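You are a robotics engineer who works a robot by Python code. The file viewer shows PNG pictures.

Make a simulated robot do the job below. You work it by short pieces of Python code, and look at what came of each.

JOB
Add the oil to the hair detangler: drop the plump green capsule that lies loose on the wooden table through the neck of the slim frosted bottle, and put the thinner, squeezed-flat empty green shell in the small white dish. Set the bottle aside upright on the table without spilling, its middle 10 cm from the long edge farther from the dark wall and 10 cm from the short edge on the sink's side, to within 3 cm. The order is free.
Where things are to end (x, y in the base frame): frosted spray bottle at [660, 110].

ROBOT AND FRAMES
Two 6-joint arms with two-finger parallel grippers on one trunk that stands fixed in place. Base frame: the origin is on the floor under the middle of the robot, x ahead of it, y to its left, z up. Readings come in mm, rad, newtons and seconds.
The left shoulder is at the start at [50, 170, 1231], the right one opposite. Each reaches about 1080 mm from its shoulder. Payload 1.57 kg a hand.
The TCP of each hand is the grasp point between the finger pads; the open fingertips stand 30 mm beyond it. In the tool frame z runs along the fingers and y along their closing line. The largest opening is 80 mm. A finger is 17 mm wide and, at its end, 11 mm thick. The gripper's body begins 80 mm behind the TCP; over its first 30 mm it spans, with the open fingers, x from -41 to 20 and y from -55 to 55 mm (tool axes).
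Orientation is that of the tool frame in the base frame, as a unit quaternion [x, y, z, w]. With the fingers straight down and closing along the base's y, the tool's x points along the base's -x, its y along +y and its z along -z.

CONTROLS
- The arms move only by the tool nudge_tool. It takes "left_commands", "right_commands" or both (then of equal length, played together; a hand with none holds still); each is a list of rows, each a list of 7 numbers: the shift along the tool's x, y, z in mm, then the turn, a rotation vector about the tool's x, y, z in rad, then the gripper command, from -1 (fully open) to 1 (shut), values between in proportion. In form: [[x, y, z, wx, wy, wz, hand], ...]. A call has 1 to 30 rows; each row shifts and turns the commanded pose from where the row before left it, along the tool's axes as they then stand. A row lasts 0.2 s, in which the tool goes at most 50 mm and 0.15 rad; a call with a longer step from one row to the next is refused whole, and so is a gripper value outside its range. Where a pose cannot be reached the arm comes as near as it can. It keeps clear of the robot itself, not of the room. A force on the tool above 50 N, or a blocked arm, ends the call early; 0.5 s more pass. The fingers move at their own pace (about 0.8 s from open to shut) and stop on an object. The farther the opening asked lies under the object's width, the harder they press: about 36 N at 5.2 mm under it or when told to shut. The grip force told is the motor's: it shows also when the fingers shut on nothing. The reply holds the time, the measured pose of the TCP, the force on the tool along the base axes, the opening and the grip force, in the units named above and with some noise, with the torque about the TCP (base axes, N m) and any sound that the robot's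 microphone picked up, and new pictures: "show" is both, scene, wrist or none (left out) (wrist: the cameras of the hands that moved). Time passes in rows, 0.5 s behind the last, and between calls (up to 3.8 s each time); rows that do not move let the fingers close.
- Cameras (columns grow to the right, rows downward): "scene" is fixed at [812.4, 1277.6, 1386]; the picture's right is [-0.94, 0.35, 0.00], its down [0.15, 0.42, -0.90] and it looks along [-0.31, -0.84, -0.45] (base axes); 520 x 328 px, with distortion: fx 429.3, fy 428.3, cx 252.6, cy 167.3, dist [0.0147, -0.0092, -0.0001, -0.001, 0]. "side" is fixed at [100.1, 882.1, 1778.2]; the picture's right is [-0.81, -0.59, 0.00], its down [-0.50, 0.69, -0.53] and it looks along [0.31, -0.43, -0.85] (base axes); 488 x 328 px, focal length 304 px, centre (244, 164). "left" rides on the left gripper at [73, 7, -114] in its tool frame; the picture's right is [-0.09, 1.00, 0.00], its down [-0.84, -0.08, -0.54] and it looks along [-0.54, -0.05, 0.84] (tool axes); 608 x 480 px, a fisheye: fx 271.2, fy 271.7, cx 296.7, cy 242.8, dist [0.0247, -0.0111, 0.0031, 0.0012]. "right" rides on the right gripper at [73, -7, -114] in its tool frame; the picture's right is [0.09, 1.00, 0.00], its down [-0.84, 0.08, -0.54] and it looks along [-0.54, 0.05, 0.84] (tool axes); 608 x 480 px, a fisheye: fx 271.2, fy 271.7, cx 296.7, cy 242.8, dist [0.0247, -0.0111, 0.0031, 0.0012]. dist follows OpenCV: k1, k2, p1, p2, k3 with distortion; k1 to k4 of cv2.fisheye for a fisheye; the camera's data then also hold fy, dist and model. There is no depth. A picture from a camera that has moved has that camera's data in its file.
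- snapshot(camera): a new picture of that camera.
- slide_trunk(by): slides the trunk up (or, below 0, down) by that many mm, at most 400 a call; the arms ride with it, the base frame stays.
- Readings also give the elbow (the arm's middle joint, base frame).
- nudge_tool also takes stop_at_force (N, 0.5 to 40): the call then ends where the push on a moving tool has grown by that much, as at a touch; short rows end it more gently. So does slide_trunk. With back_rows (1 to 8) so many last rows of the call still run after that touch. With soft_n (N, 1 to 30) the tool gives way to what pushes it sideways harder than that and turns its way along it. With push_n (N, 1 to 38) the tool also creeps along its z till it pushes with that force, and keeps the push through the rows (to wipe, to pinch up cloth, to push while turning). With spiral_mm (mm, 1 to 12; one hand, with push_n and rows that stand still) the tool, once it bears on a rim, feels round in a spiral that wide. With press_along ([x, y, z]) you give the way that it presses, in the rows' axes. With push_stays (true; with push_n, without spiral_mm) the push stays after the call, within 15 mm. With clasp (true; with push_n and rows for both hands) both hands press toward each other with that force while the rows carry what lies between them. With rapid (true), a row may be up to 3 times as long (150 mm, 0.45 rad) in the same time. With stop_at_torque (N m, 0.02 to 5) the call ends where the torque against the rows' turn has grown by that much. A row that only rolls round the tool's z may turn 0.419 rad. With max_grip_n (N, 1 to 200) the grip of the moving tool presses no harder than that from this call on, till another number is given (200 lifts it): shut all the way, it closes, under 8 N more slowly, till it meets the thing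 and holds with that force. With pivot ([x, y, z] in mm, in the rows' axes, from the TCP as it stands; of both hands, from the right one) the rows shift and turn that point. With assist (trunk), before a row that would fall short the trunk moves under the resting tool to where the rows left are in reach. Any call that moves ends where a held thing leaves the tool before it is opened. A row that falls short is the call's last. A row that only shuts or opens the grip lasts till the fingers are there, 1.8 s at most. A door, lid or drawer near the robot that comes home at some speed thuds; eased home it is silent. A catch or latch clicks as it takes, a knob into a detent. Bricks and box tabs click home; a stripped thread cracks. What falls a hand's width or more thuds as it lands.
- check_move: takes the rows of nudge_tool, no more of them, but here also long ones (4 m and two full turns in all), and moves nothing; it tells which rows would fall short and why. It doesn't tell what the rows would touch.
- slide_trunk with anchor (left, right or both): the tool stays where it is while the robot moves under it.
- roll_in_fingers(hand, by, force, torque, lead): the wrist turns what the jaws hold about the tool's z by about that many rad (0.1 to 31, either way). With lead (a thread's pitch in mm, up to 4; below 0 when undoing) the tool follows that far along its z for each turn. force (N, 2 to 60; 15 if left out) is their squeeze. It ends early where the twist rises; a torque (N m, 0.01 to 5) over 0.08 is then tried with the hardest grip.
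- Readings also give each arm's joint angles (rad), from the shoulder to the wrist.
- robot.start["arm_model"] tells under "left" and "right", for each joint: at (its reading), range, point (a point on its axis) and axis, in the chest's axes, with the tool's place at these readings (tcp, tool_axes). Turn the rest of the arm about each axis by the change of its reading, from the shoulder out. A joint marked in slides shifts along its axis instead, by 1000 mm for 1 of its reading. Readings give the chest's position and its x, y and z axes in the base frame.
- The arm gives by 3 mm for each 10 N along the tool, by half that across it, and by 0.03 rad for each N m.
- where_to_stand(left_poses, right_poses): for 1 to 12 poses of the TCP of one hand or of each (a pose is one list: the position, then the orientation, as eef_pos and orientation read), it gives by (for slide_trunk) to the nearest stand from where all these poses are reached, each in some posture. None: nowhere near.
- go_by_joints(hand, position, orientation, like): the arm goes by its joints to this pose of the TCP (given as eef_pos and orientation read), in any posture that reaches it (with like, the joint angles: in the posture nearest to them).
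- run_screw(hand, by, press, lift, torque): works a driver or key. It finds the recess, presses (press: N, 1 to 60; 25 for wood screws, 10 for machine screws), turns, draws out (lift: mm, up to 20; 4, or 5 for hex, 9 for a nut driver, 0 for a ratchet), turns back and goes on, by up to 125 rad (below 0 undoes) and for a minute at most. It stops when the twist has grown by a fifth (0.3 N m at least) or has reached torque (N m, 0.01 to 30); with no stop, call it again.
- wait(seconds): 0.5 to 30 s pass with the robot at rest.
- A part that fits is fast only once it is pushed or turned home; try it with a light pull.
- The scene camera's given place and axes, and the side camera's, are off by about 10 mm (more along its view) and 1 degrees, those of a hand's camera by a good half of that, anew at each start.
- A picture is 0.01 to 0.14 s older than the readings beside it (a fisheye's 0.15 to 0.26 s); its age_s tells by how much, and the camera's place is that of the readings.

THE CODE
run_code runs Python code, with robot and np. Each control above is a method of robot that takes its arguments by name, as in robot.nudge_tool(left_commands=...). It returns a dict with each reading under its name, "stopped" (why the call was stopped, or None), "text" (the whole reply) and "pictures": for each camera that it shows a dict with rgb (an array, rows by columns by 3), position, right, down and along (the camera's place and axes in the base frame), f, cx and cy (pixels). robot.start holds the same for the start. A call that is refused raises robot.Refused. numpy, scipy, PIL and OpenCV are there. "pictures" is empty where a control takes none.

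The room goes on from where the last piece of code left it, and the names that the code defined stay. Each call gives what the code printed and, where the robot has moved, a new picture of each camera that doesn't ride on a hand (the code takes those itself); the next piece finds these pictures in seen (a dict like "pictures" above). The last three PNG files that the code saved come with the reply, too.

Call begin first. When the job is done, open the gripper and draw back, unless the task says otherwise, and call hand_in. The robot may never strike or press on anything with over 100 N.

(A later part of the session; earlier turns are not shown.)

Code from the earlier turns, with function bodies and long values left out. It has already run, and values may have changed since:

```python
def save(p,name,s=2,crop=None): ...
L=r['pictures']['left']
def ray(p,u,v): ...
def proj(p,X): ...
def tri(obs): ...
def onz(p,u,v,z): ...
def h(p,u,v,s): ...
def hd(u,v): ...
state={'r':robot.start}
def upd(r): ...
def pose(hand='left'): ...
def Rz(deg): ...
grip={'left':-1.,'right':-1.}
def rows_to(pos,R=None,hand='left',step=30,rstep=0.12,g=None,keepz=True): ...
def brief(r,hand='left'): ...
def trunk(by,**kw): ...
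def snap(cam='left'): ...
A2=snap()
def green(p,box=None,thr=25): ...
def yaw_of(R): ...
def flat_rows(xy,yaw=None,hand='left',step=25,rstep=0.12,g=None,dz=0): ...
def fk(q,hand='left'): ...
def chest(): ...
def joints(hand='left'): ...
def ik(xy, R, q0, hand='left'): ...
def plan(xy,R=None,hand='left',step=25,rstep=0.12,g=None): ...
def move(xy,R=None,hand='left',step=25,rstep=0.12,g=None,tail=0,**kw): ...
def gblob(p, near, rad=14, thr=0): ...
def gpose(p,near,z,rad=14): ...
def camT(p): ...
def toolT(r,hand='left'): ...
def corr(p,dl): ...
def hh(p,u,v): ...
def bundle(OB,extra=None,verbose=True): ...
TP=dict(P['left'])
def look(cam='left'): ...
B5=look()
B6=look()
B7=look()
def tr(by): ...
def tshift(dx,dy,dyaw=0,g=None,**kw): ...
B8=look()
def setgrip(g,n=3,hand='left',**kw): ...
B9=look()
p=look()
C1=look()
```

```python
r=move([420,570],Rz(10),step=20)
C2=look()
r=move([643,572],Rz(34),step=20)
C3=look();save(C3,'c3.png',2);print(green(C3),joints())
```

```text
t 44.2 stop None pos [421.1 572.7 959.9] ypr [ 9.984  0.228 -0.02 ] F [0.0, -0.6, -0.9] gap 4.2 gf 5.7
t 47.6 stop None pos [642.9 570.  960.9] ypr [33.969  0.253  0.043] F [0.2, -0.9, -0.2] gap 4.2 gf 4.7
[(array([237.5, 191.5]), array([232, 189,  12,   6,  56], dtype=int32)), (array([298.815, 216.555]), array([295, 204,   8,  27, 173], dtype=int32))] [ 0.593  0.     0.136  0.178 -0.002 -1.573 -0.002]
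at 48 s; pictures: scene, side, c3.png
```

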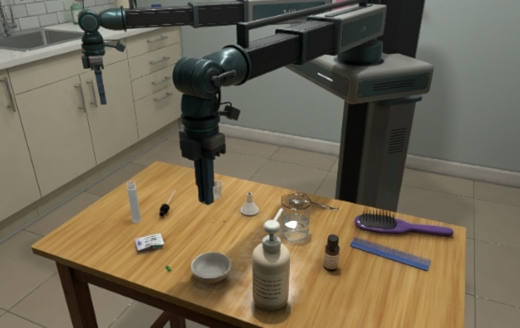

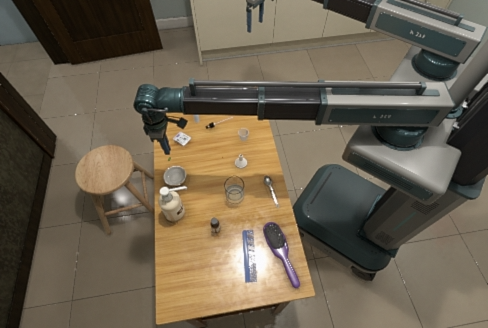

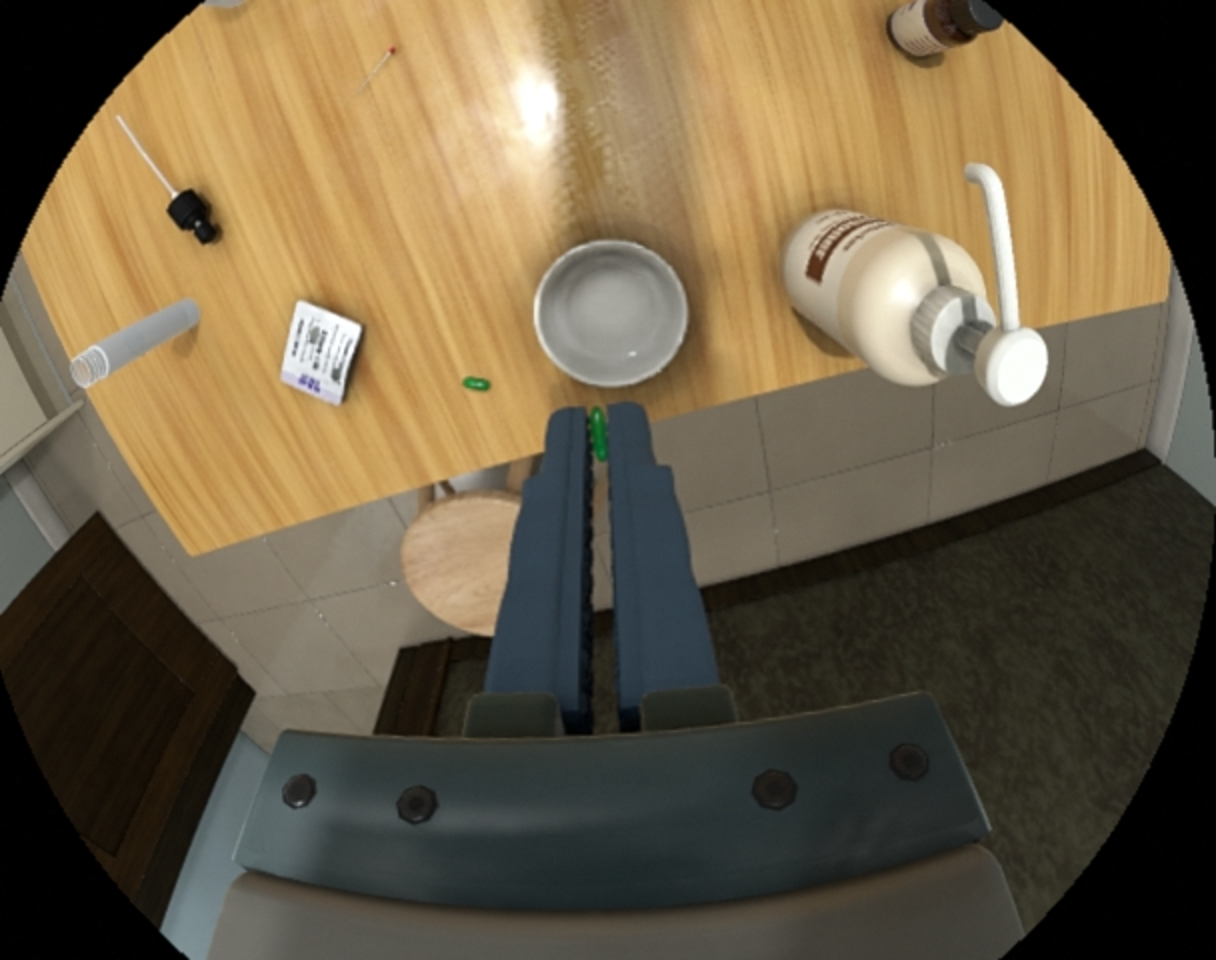

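```python
print(onz(*hh(C3,611,313),775))
r=tr(-135)
C4=look();save(C4,'c4.png',2)
```

```text
[641.581 581.197 775.   ]
t 50.7 stop None pos [644.1 571.  825.7] ypr [33.969  0.11  -0.033] F [0.0, -0.3, -0.2] gap 4.2 gf 5.7
   chest [1.7, 1.4, 1046.8] [-552.0, 418.0]
at 51 s; pictures: scene, side, c4.png
```

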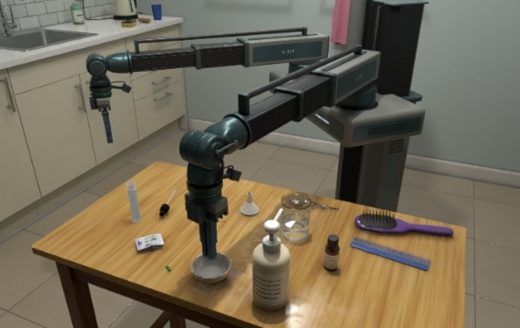

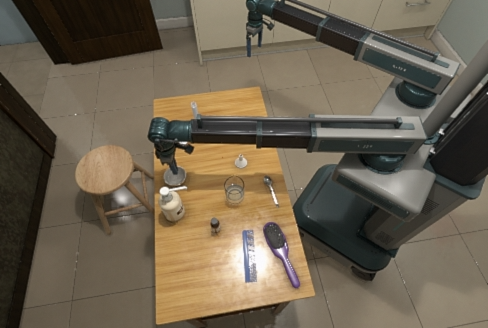

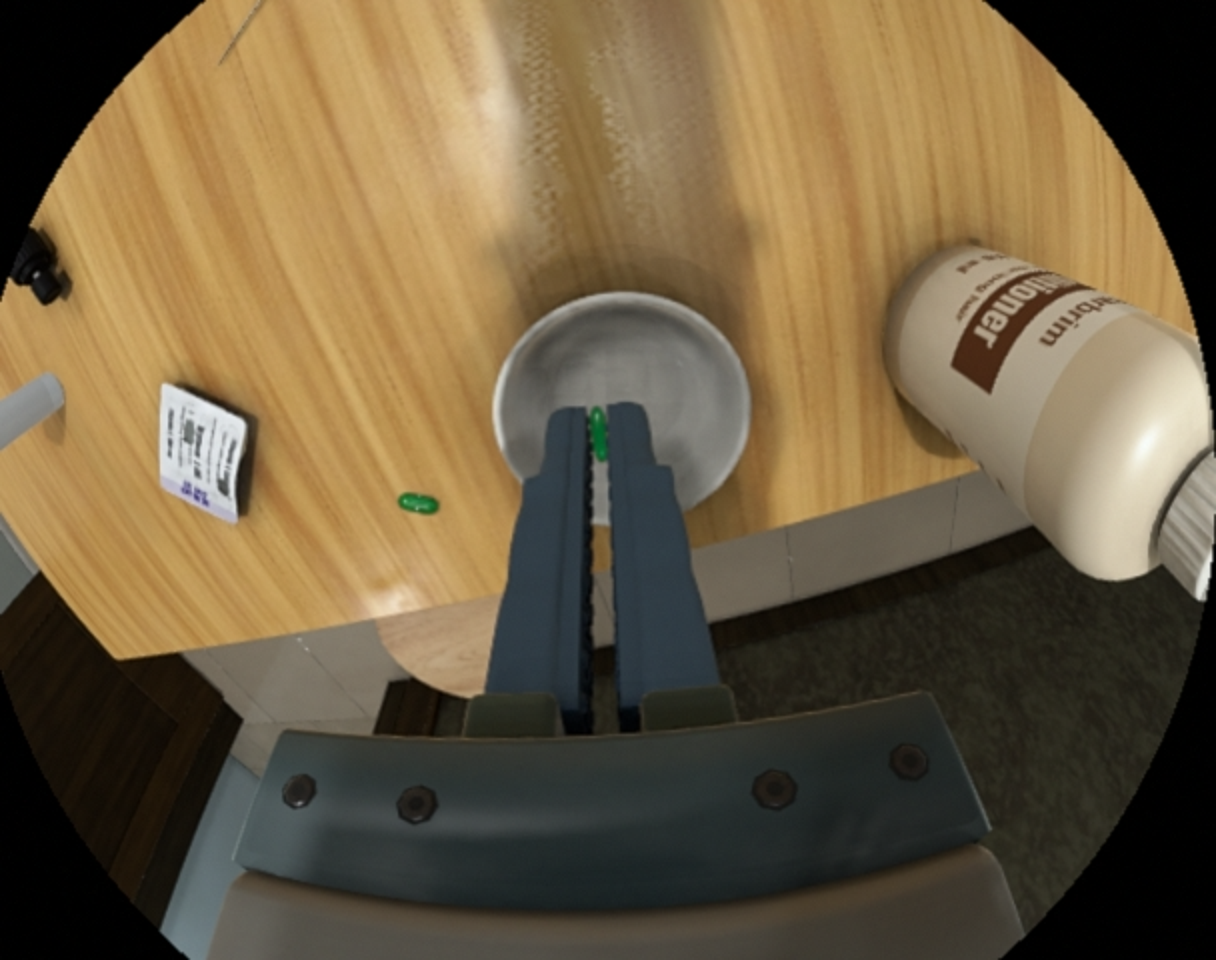

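```python
r=tshift(0,5)
r=tr(-30)
r=tr(-3)
if r['left_wrist_force'][2]<1.5: r=tr(-2)
p=look();save(p,'c5.png',4,(200,130,400,300))
r=setgrip(0.7,n=4)
p=look();print(green(p));save(p,'c6.png',4,(200,130,400,300))
r=tr(60)
C7=look();print(green(C7));save(C7,'c7.png',2)
```

```text
t 51.9 stop None pos [639.6 573.9 825.5] ypr [33.969  0.11  -0.033] F [0.3, 0.2, -0.5] gap 4.2 gf 5.0
t 53.5 stop None pos [640.7 573.8 795.3] ypr [33.969  0.11  -0.033] F [0.4, -0.8, 0.2] gap 4.2 gf 5.3
   chest [0.8, 0.0, 1016.9] [-522.0, 448.0]
t 54.6 stop None pos [638.7 573.  792.3] ypr [33.969  0.11  -0.033] F [0.5, 0.1, 1.2] gap 4.2 gf 5.6
   chest [1.2, -0.3, 1014.4] [-519.0, 451.0]
t 55.9 stop None pos [640.5 574.9 790.2] ypr [33.969  0.11  -0.033] F [0.0, 0.7, -0.6] gap 4.2 gf 5.5
   chest [1.5, 0.6, 1012.1] [-517.0, 453.0]
t 58.0 stop None pos [640.2 574.7 790.2] ypr [33.936 -0.076  0.143] F [-0.8, -1.1, 0.1] gap 12.1 gf 0.1
[(array([299.086, 216.288]), array([295, 203,   9,  27, 163], dtype=int32)), (array([191.006, 278.856]), array([181, 274,  21,  11, 180], dtype=int32))]
t 60.4 stop None pos [639.6 574.2 851.2] ypr [33.936 -0.076  0.143] F [-0.5, 0.1, -0.1] gap 12.1 gf 0.0
   chest [0.4, 0.6, 1071.8] [-577.0, 393.0]
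[(array([298.547, 181.461]), array([295, 171,   8,  22, 128], dtype=int32)), (array([210.759, 236.991]), array([203, 233,  17,   9, 116], dtype=int32))]
at 61 s; pictures: scene, side, c5.png, c6.png, c7.png
```

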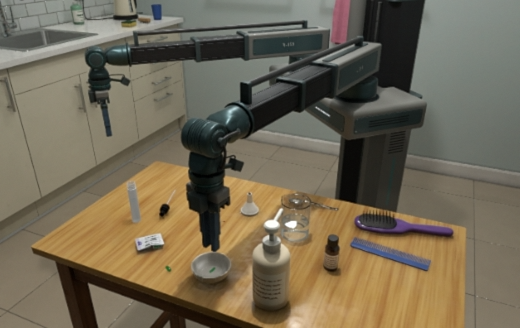

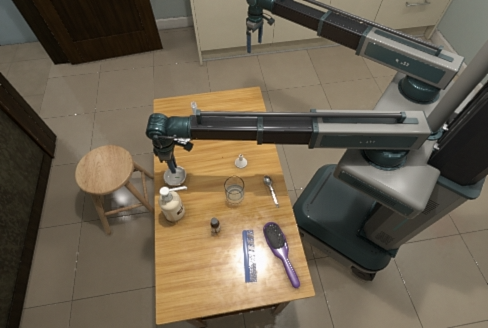

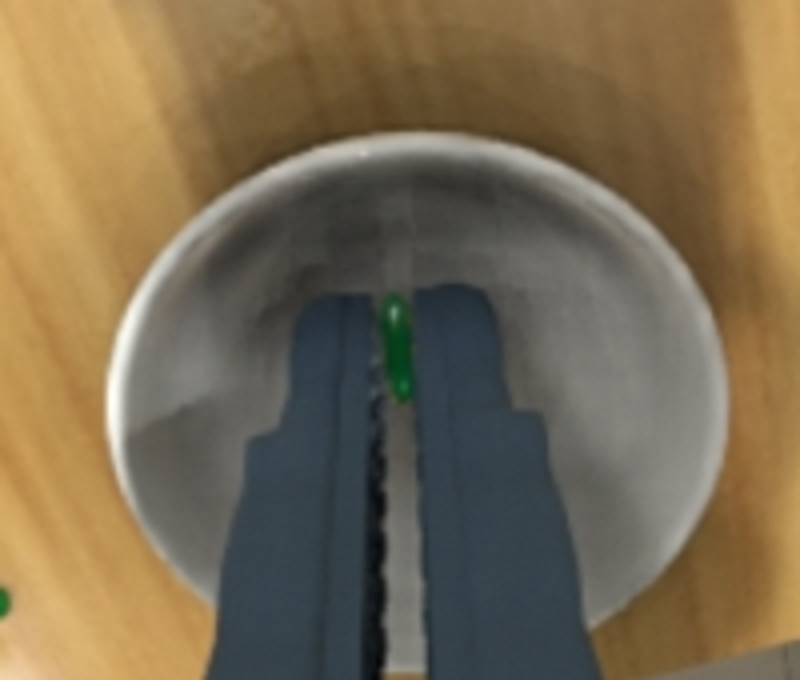

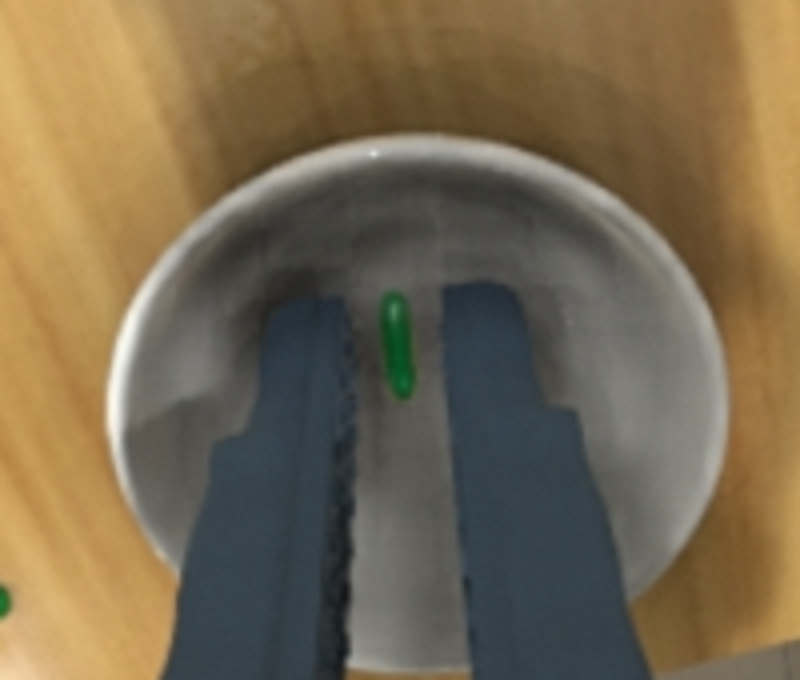

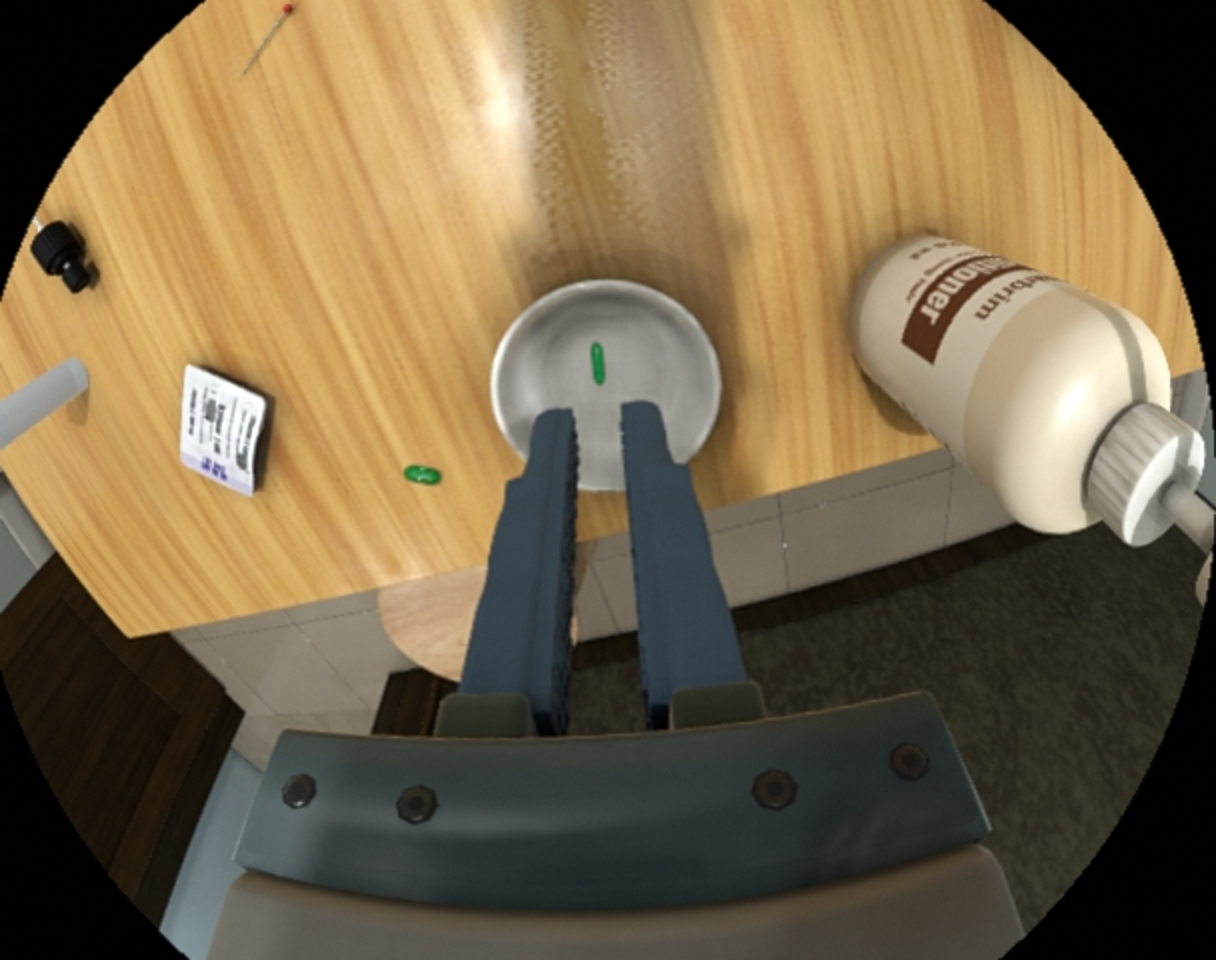

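```python
r=tr(105)
r=move([765,295],Rz(10),g=-0.2)
D1=look();save(D1,'d1.png',2)
r=move([838,308],Rz(10))
D2=look();save(D2,'d2.png',2)
```

```text
t 63.1 stop None pos [640.1 574.2 955.9] ypr [33.936 -0.076  0.143] F [1.8, 0.0, -0.1] gap 12.1 gf 0.1
   chest [1.7, 0.6, 1177.5] [-682.0, 288.0]
t 66.3 stop None pos [765.9 295.1 955.1] ypr [10.212  0.124  0.104] F [0.7, -0.4, 0.3] gap 48.5 gf 0.1
t 67.9 stop None pos [836.4 308.1 954.6] ypr [10.212  0.124  0.104] F [0.6, -0.6, 0.2] gap 48.5 gf 0.1
at 68 s; pictures: scene, side, d1.png, d2.png
```

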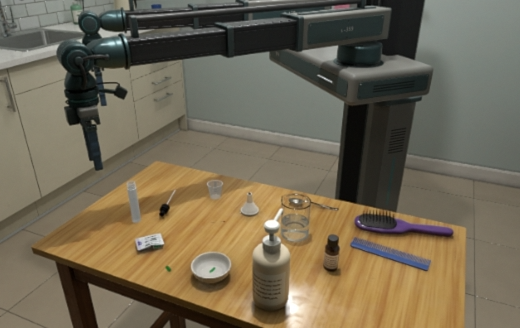

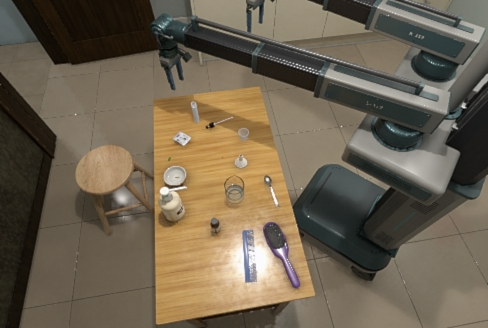

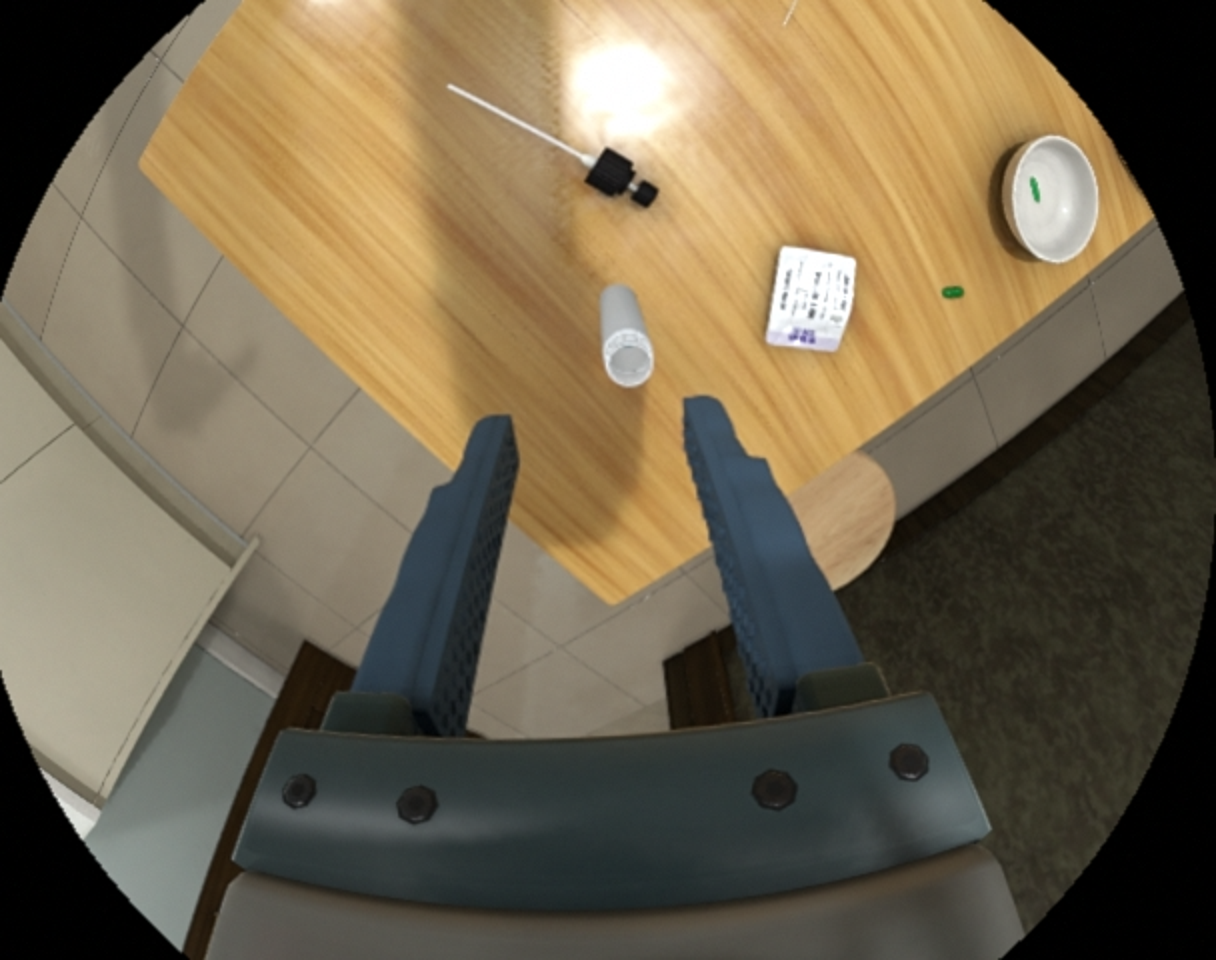

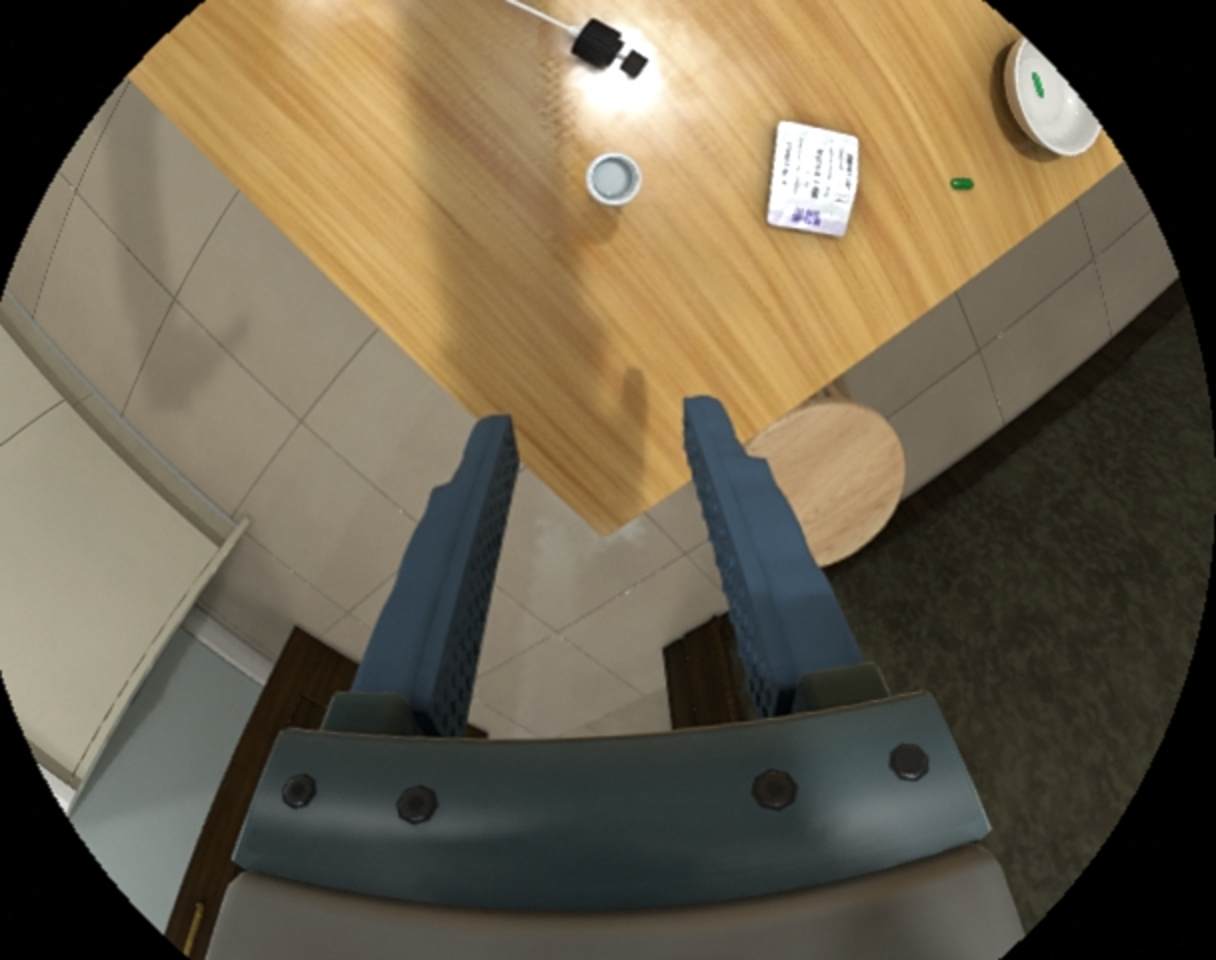

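```python
print(tri([hh(D1,629,364),hh(D2,613.5,179)]))
r=tr(-90)
D3=look();save(D3,'d3.png',2);save(D3,'d3c.png',10,(267,50,347,130));save(D1,'d1c.png',10,(274,130,354,210))
```

```text
(array([765.533, 310.664, 861.525]), [0.9, 0.9])
t 70.5 stop None pos [836.5 307.8 864.6] ypr [10.212  0.01   0.114] F [-0.3, -0.4, 0.2] gap 48.5 gf 0.0
   chest [2.0, -0.8, 1086.7] [-592.0, 378.0]
at 71 s; pictures: scene, side, d3.png, d3c.png, d1c.png
```

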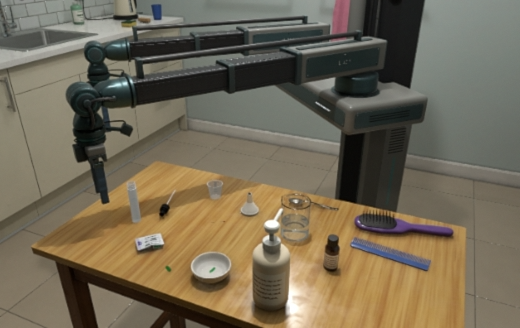

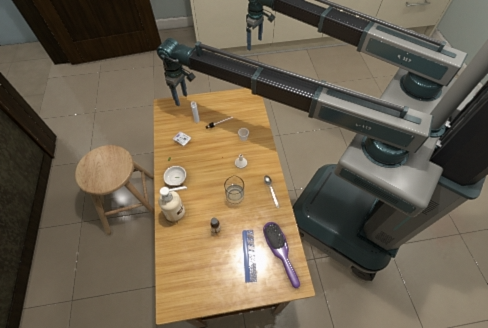

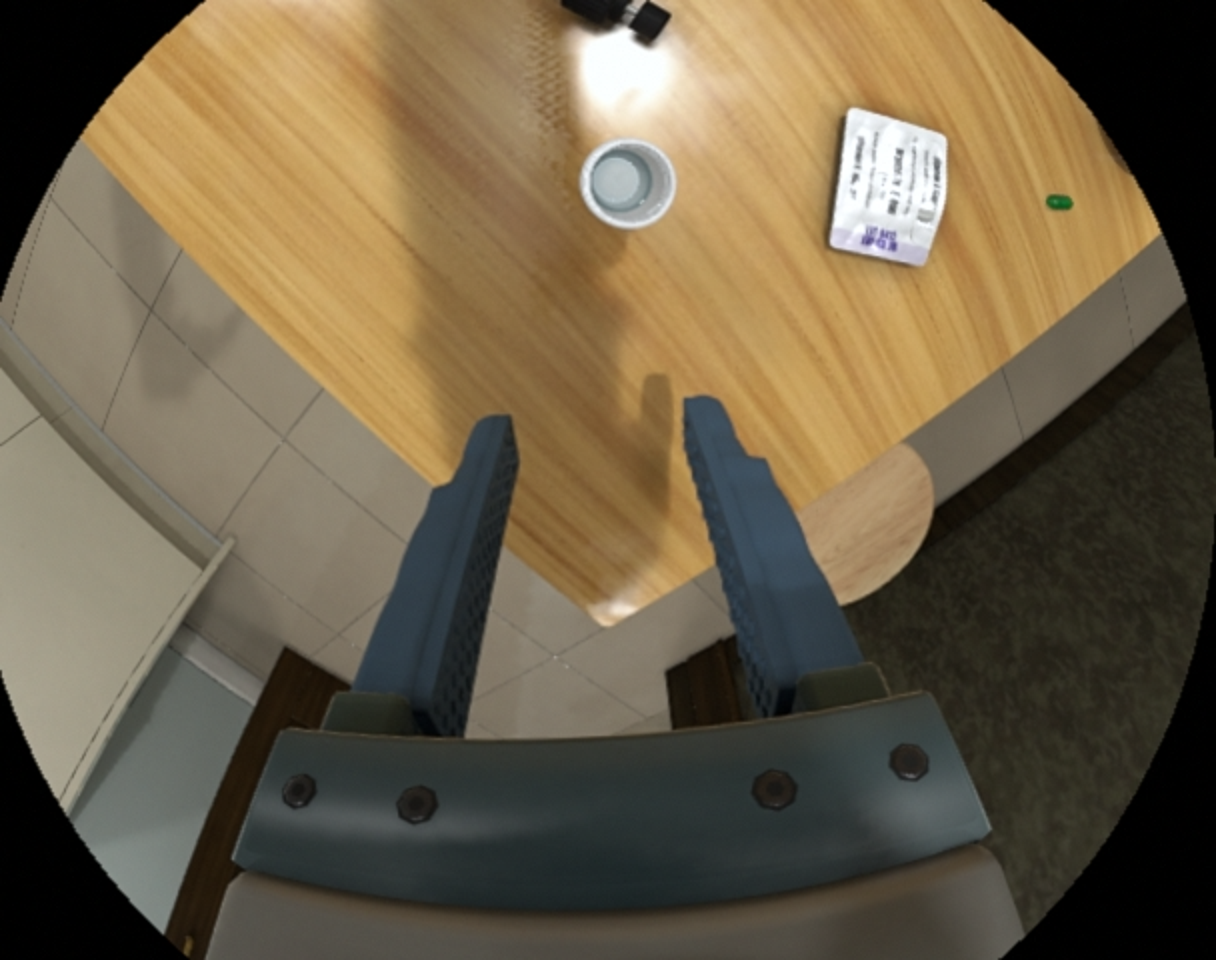

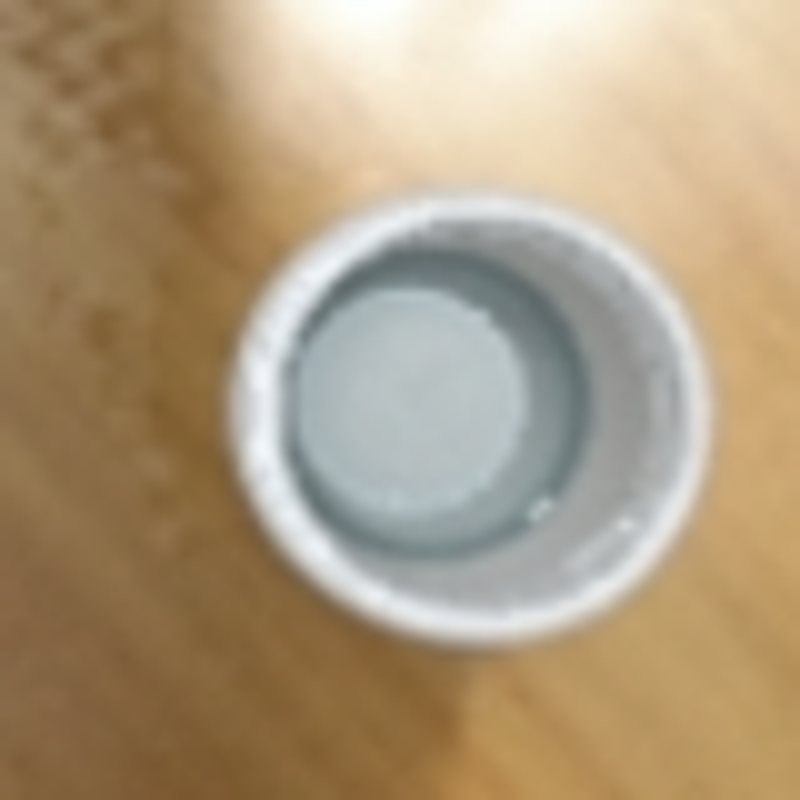

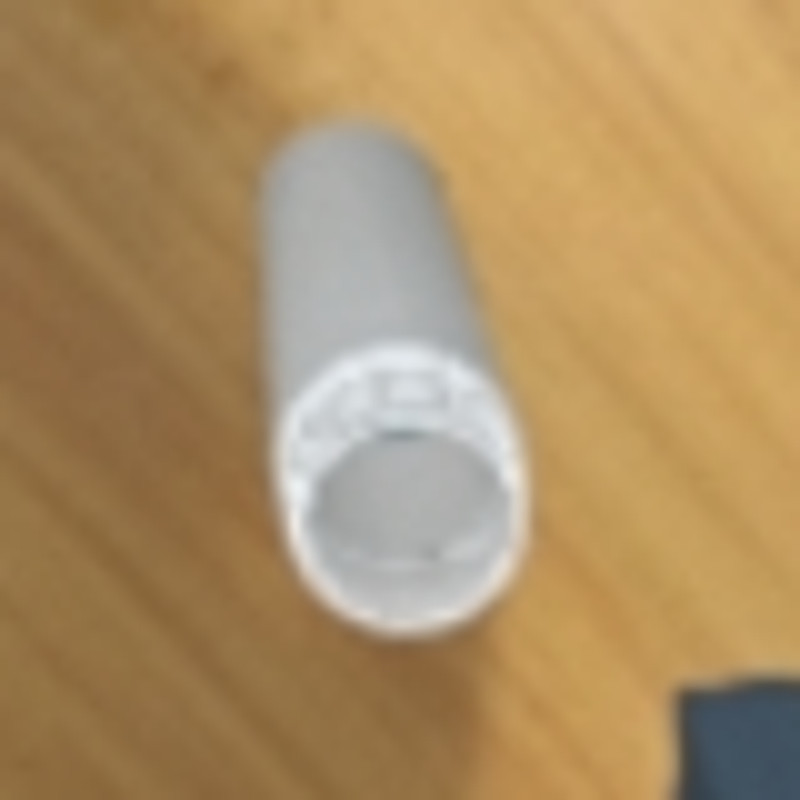

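```python
def gnear(p,uv):
    g=green(p);c=min(g,key=lambda a:np.linalg.norm(a[0]-np.array(uv)))[0];return (p,*c)
def hc(p,u,v,s,x0,y0): return (p,x0+(u+.5)/s-.5,y0+(v+.5)/s-.5)
OB={
'g1':[(L,519.2,99.9),gnear(C1,(397,336)),gnear(C3,(237,191)),gnear(C4,(209,251)),gnear(C7,(210,237)),gnear(D1,(476,146)),gnear(D2,(481,92)),gnear(D3,(530,101)),gnear(C2,proj(C2,[723,528,754]))],
'g2':[gnear(B5,(302,170)),gnear(B6,(304,194)),gnear(B7,(303,221)),gnear(B8,(300,215))],
'g2d':[gnear(C7,(298,181)),gnear(D1,(517,95)),gnear(D2,(519,42))],
'cap':[hh(B6,1012,540),hh(B7,1092,625),hh(C1,847,358)],
'c1':[hh(C3,195,556),hh(C4,119,660),hh(C7,130,638),hh(D1,615,605),hh(D2,607,538),hh(D3,607,628)],
'c0':[hh(L,300,149),hh(D1,138,162)],
'pump':[hh(C1,1033,636),hh(C3,1016,365)],
'tube':[hh(C3,118,117),hh(D1,447,86)],
'pin':[hh(C3,392,50),hh(C7,288,9)],
'spoon':[hh(B6,317,375),hh(B7,264,435),hh(C1,412,295)],
'mouth':[hc(D1,410,528,10,274,130),hh(D2,613.5,179),hc(D3,480,416,10,267,50),hh(L,862,258)],
'head':[hh(C3,189,211),hh(C7,58,249),hh(D1,609,172),hh(D2,597,44)],
}
def extra(dl,X):
    return np.r_[(X['g1'][2]-754.2)/0.7,(X['g2'][2]-752.8)/0.7,(X['c1'][2]-750.4)/1,(X['c0'][2]-750.4)/1,
       (X['g2'][:2]-[317.6,545.2])/1.5,(proj(corr(TP,dl),[0,0,28])-[299.3,217.3])/[0.5,3],(X['g2d'][:2]-[640,574.3])/1.5]
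DL,XX=bundle(OB,extra)
for dl in (np.zeros(6),DL):
    print([np.round(2*proj(corr(TP,dl),x)+.5) for x in ([8.5,-15.25,30],[8.5,15.25,30],[8.5,-40,30],[8.5,40,30],[-8.5,-40,30],[-8.5,40,30])])
zm=XX['mouth'][2];c=corr(D3,DL)
f=lambda u,v:onz(c,*hc(D3,u,v,10,267,50)[1:],zm)
print('inner',np.linalg.norm(f(280,415)-f(680,415)),np.linalg.norm(f(480,220)-f(480,612)),'outer',np.linalg.norm(f(480,190)-f(480,645)))
print(gpose(corr(C3,DL),(237.5,191.5),754.2),gpose(corr(C4,DL),(209,251),754.2),gpose(corr(A2,DL),(312,161),754.2))
```

```text
dl [-0.535 -1.4    0.64  -0.001 -0.011  0.013] sd [0.498 1.029 0.984 0.003 0.003 0.002] cost 250.3754378729261
g1 [726.205 527.766 754.216] [0.2, 1.5, 1.0, 0.5, 0.7, 1.6, 0.5, 0.6, 112.1]
g2 [317.568 544.722 752.716] [1.6, 0.5, 1.9, 1.1]
g2d [639.862 574.578 760.187] [0.6, 1.6, 0.5]
cap [389.412 646.944 831.052] [0.7, 1.0, 1.0]
c1 [1012.539  327.762  750.52 ] [0.7, 0.7, 0.9, 1.2, 0.3, 1.5]
c0 [657.958 -23.019 750.446] [1.1, 1.5]
pump [549.462 686.898 925.458] [0.9, 1.0]
tube [643.987 207.879 760.968] [0.3, 1.4]
pin [556.959 394.088 747.957] [0.4, 0.6]
spoon [253.07  450.372 751.277] [0.6, 1.5, 0.6]
mouth [765.431 308.476 860.328] [1.3, 0.4, 0.6, 1.1]
head [690.745 297.337 760.655] [0.4, 0.5, 1.4, 0.8]
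[array([538., 406.]), array([641., 397.]), array([457., 414.]), array([725., 392.]), array([469., 463.]), array([723., 442.])]
[array([544., 411.]), array([648., 401.]), array([463., 420.]), array([732., 394.]), array([475., 468.]), array([731., 445.])]
inner 16.50765910916338 16.77879772931694 outer 19.487620827228497
(array([726.059, 526.742, 754.2  ]), np.float64(105.76730318672392), np.float64(17.883497479960546), np.float64(9.028639594166668)) (array([726.542, 528.061, 754.2  ]), np.float64(105.3867674272034), np.float64(17.682846592649966), np.float64(9.621124725009766)) (array([725.975, 527.218, 754.2  ]), np.float64(105.78295452189525), np.float64(17.6452840398304), np.float64(7.8882658583167))
at 71 s; pictures: none, as the robot has not moved
```

```python
OB['g1']=OB['g1'][:-1]
DL,XX=bundle(OB,extra,verbose=False);print(DL,XX['g1'],XX['mouth'],XX['c0'],XX['c1'])
r=tr(90)
yawc=105.6;fw=np.array([np.cos(np.radians(yawc)),np.sin(np.radians(yawc))])
tg=XX['g1'][:2]+6.5*fw;print(tg)
r=move(tg,Rz(yawc),g=0.4)
r=tr(-135)
E1=look();save(E1,'e1.png',2);c=gnear(E1,proj(corr(E1,DL),XX['g1']))[1:];print(c,gpose(corr(E1,DL),c,754.2,rad=18),joints())
```

```text
[-0.664 -1.218  1.112  0.002 -0.01   0.013] [725.822 527.551 754.39 ] [765.441 308.524 859.861] [657.916 -22.672 750.43 ] [1011.615  328.053  750.263]
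t 73.2 stop None pos [837.1 307.6 955.8] ypr [10.212  0.01   0.114] F [-0.5, -0.3, 0.0] gap 48.5 gf 0.1
   chest [2.0, -0.2, 1175.6] [-682.0, 288.0]
[724.074 533.812]
t 76.3 stop None pos [725.3 535.7 955. ] ypr [105.527   0.186  -0.434] F [0.1, -1.0, 1.0] gap 23.6 gf 0.0
t 78.9 stop None pos [725.4 534.7 818.5] ypr [105.275   0.118  -0.343] F [0.5, 0.0, -0.7] gap 23.6 gf 0.0
   chest [1.0, 0.5, 1041.1] [-547.0, 423.0]
(np.float64(296.6954314720812), np.float64(184.14213197969542)) (array([728.183, 526.413, 754.2  ]), np.float64(105.87825419287016), np.float64(17.649009421243125), np.float64(7.272572882897907)) [ 0.496  0.     0.166  0.201  0.003 -1.574  1.342]
at 79 s; pictures: scene, side, e1.png
```

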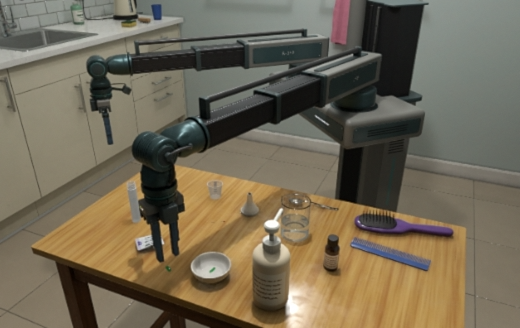

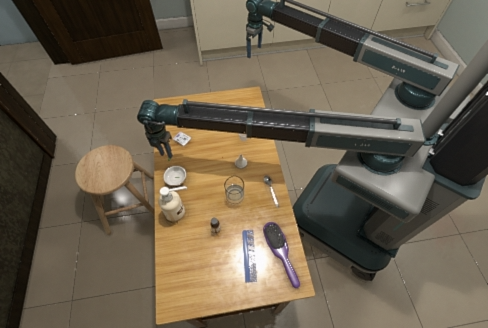

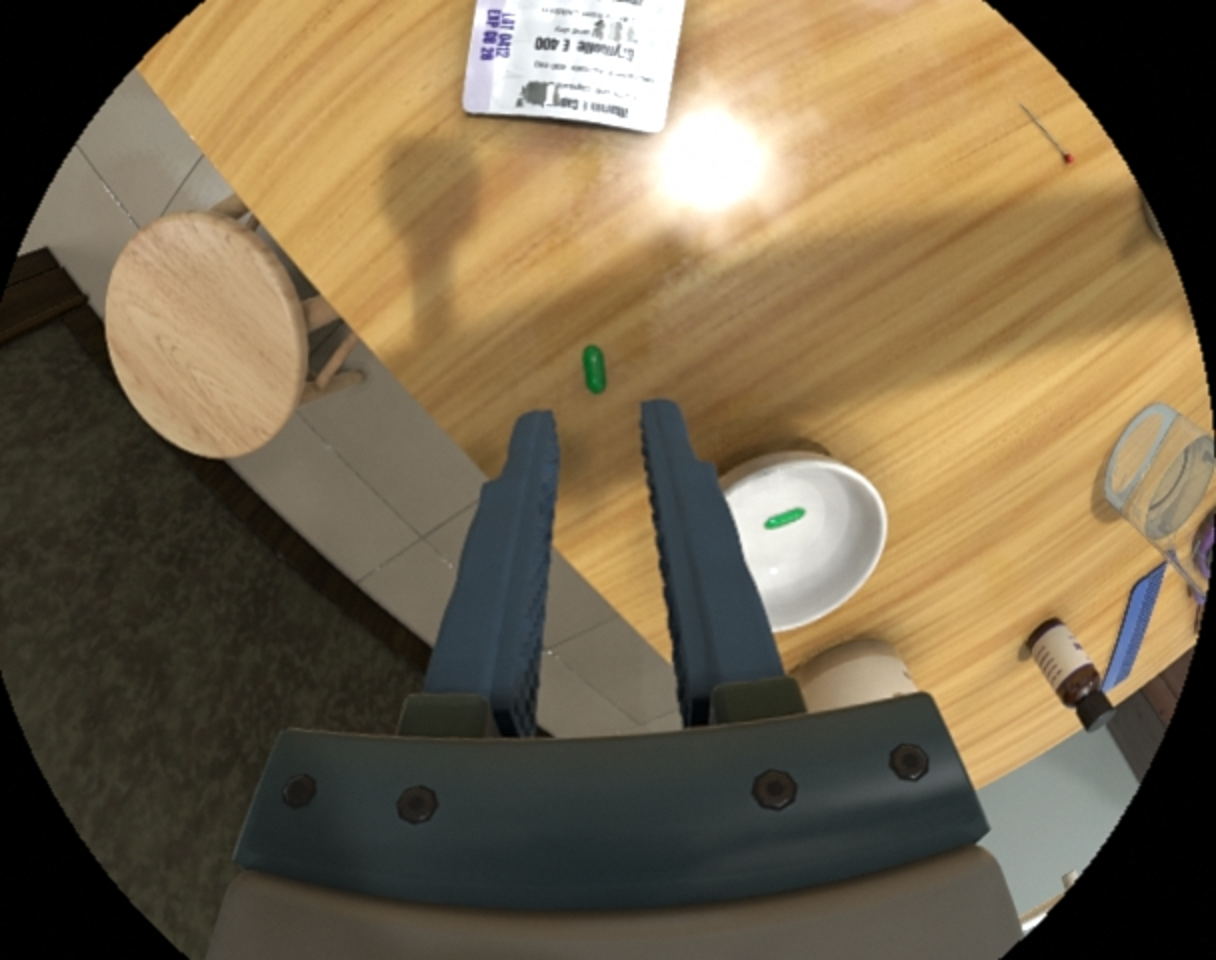

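```python
r=tr(-33)
E2=look();c=gnear(E2,proj(corr(E2,DL),XX['g1']))[1:];gp=gpose(corr(E2,DL),c,754.2,rad=18);print(c,gp)
print('in tool',(np.linalg.inv(E2['tool'])@np.r_[gp[0],1])[:3])
save(E2,'e2c.png',8,(250,160,350,250))
```

```text
t 81.0 stop None pos [723.9 535.1 787. ] ypr [105.275   0.118  -0.343] F [0.0, 0.0, -0.1] gap 23.6 gf 0.1
   chest [1.7, 1.1, 1007.8] [-514.0, 456.0]
(np.float64(296.88257575757575), np.float64(203.1401515151515)) (array([727.723, 527.437, 754.2  ]), np.float64(106.11140960277743), np.float64(17.88862074668529), np.float64(7.261729854015514))
in tool [ 8.132 -1.812 32.837]
at 82 s; pictures: scene, side, e2c.png
```

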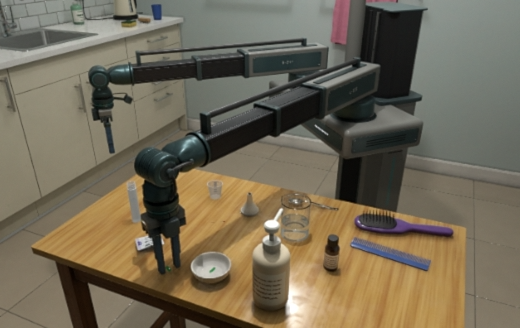

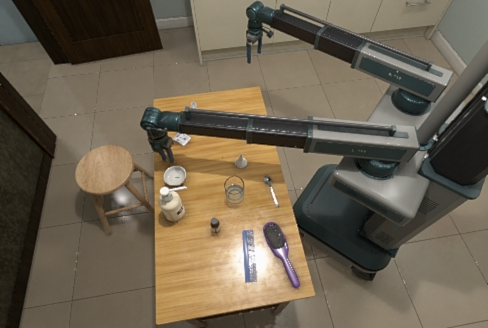

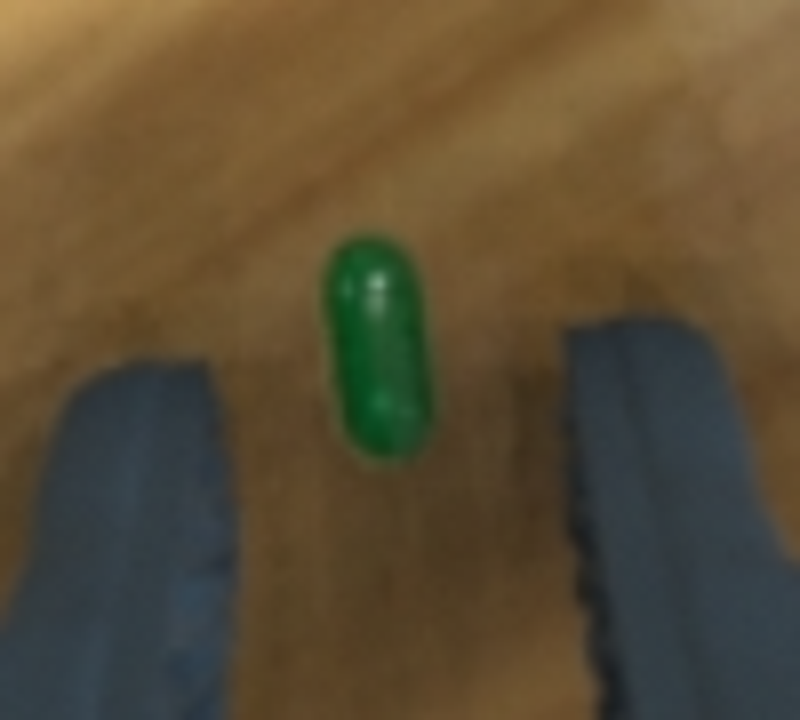

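```python
def raw(dx,dy,dz=0,wx=0,wy=0,wz=0,n=1,hand='left',**kw):
    g=grip[hand]
    r=upd(robot.nudge_tool(**{hand+'_commands':[[dx/n,dy/n,dz/n,wx/n,wy/n,wz/n,g]]*n+[[0,0,0,0,0,0,g]]*2},**kw));brief(r,hand);return r
r=raw(2,-0.9)
r=tr(-3.5)
for i in range(2):
    if r['left_wrist_force'][2]<1.8: r=tr(-1)
E3=look();c=gnear(E3,(298,208))[1:];gp=gpose(corr(E3,DL),c,754.2,rad=18);print(c,gp)
print('in tool',(np.linalg.inv(E3['tool'])@np.r_[gp[0],1])[:3])
save(E3,'e3c.png',8,(250,160,350,250))
```

```text
t 82.6 stop None pos [726.7 532.2 786.2] ypr [105.275   0.118  -0.343] F [0.3, 0.5, -0.2] gap 23.6 gf 0.0
t 84.0 stop None pos [726.8 533.  783.1] ypr [105.275   0.118  -0.343] F [-0.2, -0.6, 0.4] gap 23.6 gf 0.0
   chest [1.4, -0.3, 1005.4] [-511.0, 459.0]
t 85.1 stop None pos [725.8 533.6 782.8] ypr [105.275   0.118  -0.343] F [-1.4, 1.2, 0.5] gap 23.6 gf 0.0
   chest [1.7, -0.5, 1003.7] [-510.0, 460.0]
t 86.1 stop None pos [725.8 533.7 782.8] ypr [105.275   0.118  -0.343] F [-0.3, 0.1, 0.1] gap 23.6 gf 0.2
   chest [1.7, -0.5, 1003.7] [-509.0, 461.0]
(np.float64(299.16423357664235), np.float64(208.85766423357666)) (array([727.165, 526.873, 754.2  ]), np.float64(106.12999864141217), np.float64(17.983887497138443), np.float64(7.2184524077640955))
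in tool [ 6.796  0.38  28.637]
at 87 s; pictures: scene, side, e3c.png
```

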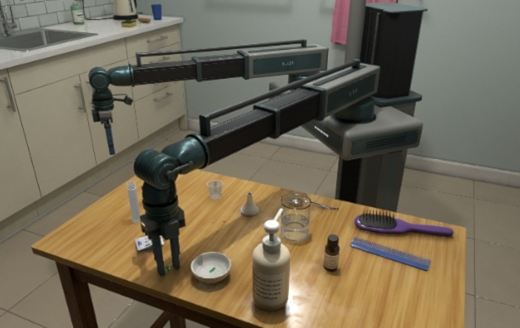

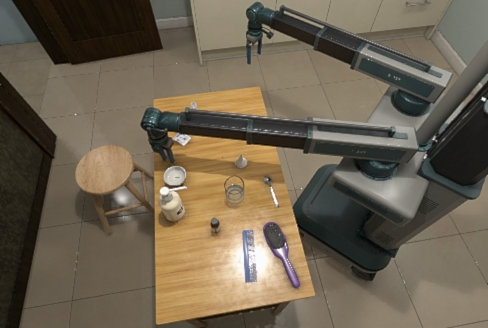

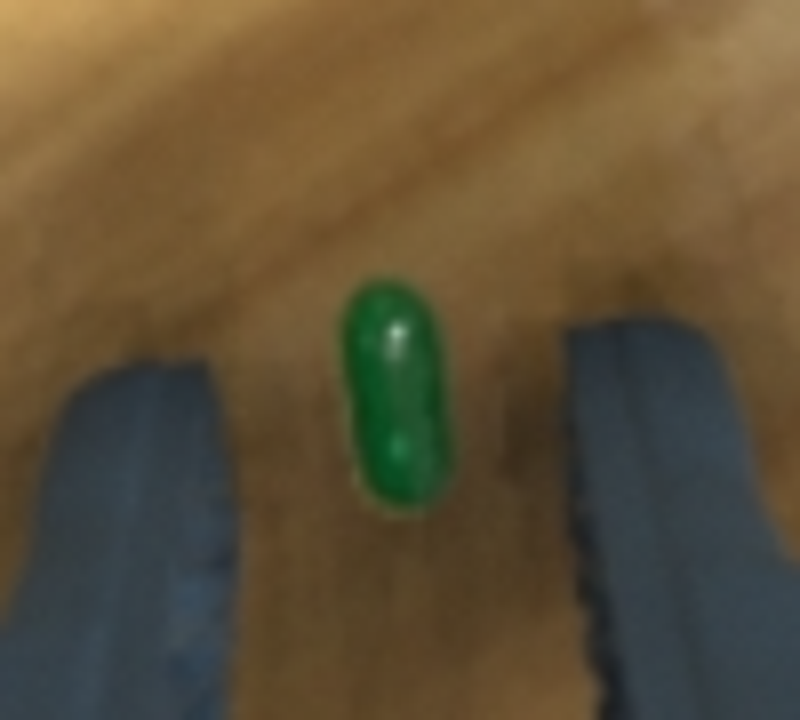

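```python
r=tr(-1)
if r['left_wrist_force'][2]>2.5: r=tr(0.7)
r=setgrip(0.7,max_grip_n=4)
r=setgrip(1.0,n=8,max_grip_n=4)
E4=look();print(gnear(E4,(298,208))[1:]);save(E4,'e4c.png',8,(250,160,350,250))
r=tr(10)
E5=look();print(gnear(E5,(298,208))[1:]);save(E5,'e5c.png',8,(250,160,350,250))
```

```text
t 87.8 stop None pos [726.9 532.7 780.2] ypr [105.275   0.118  -0.343] F [-0.3, -0.3, 0.6] gap 23.6 gf 0.0
   chest [2.5, 0.1, 1002.7] [-508.0, 462.0]
t 89.4 stop None pos [726.4 532.8 780.2] ypr [105.276   0.439  -0.386] F [0.0, -0.5, 0.1] gap 12.1 gf 0.0
t 91.8 stop None pos [726.7 533.2 780.2] ypr [105.277   0.508  -0.477] F [0.5, 0.4, -0.3] gap 6.6 gf 20.9
(np.float64(298.130612244898), np.float64(209.64081632653063))
t 93.7 stop None pos [726.7 533.8 789.7] ypr [105.277   0.508  -0.477] F [-1.4, -0.4, 0.7] gap 8.1 gf 0.0
   chest [1.7, 0.7, 1011.4] [-518.0, 452.0]
(np.float64(298.20472440944883), np.float64(210.08267716535434))
at 94 s; pictures: scene, side, e4c.png, e5c.png
```

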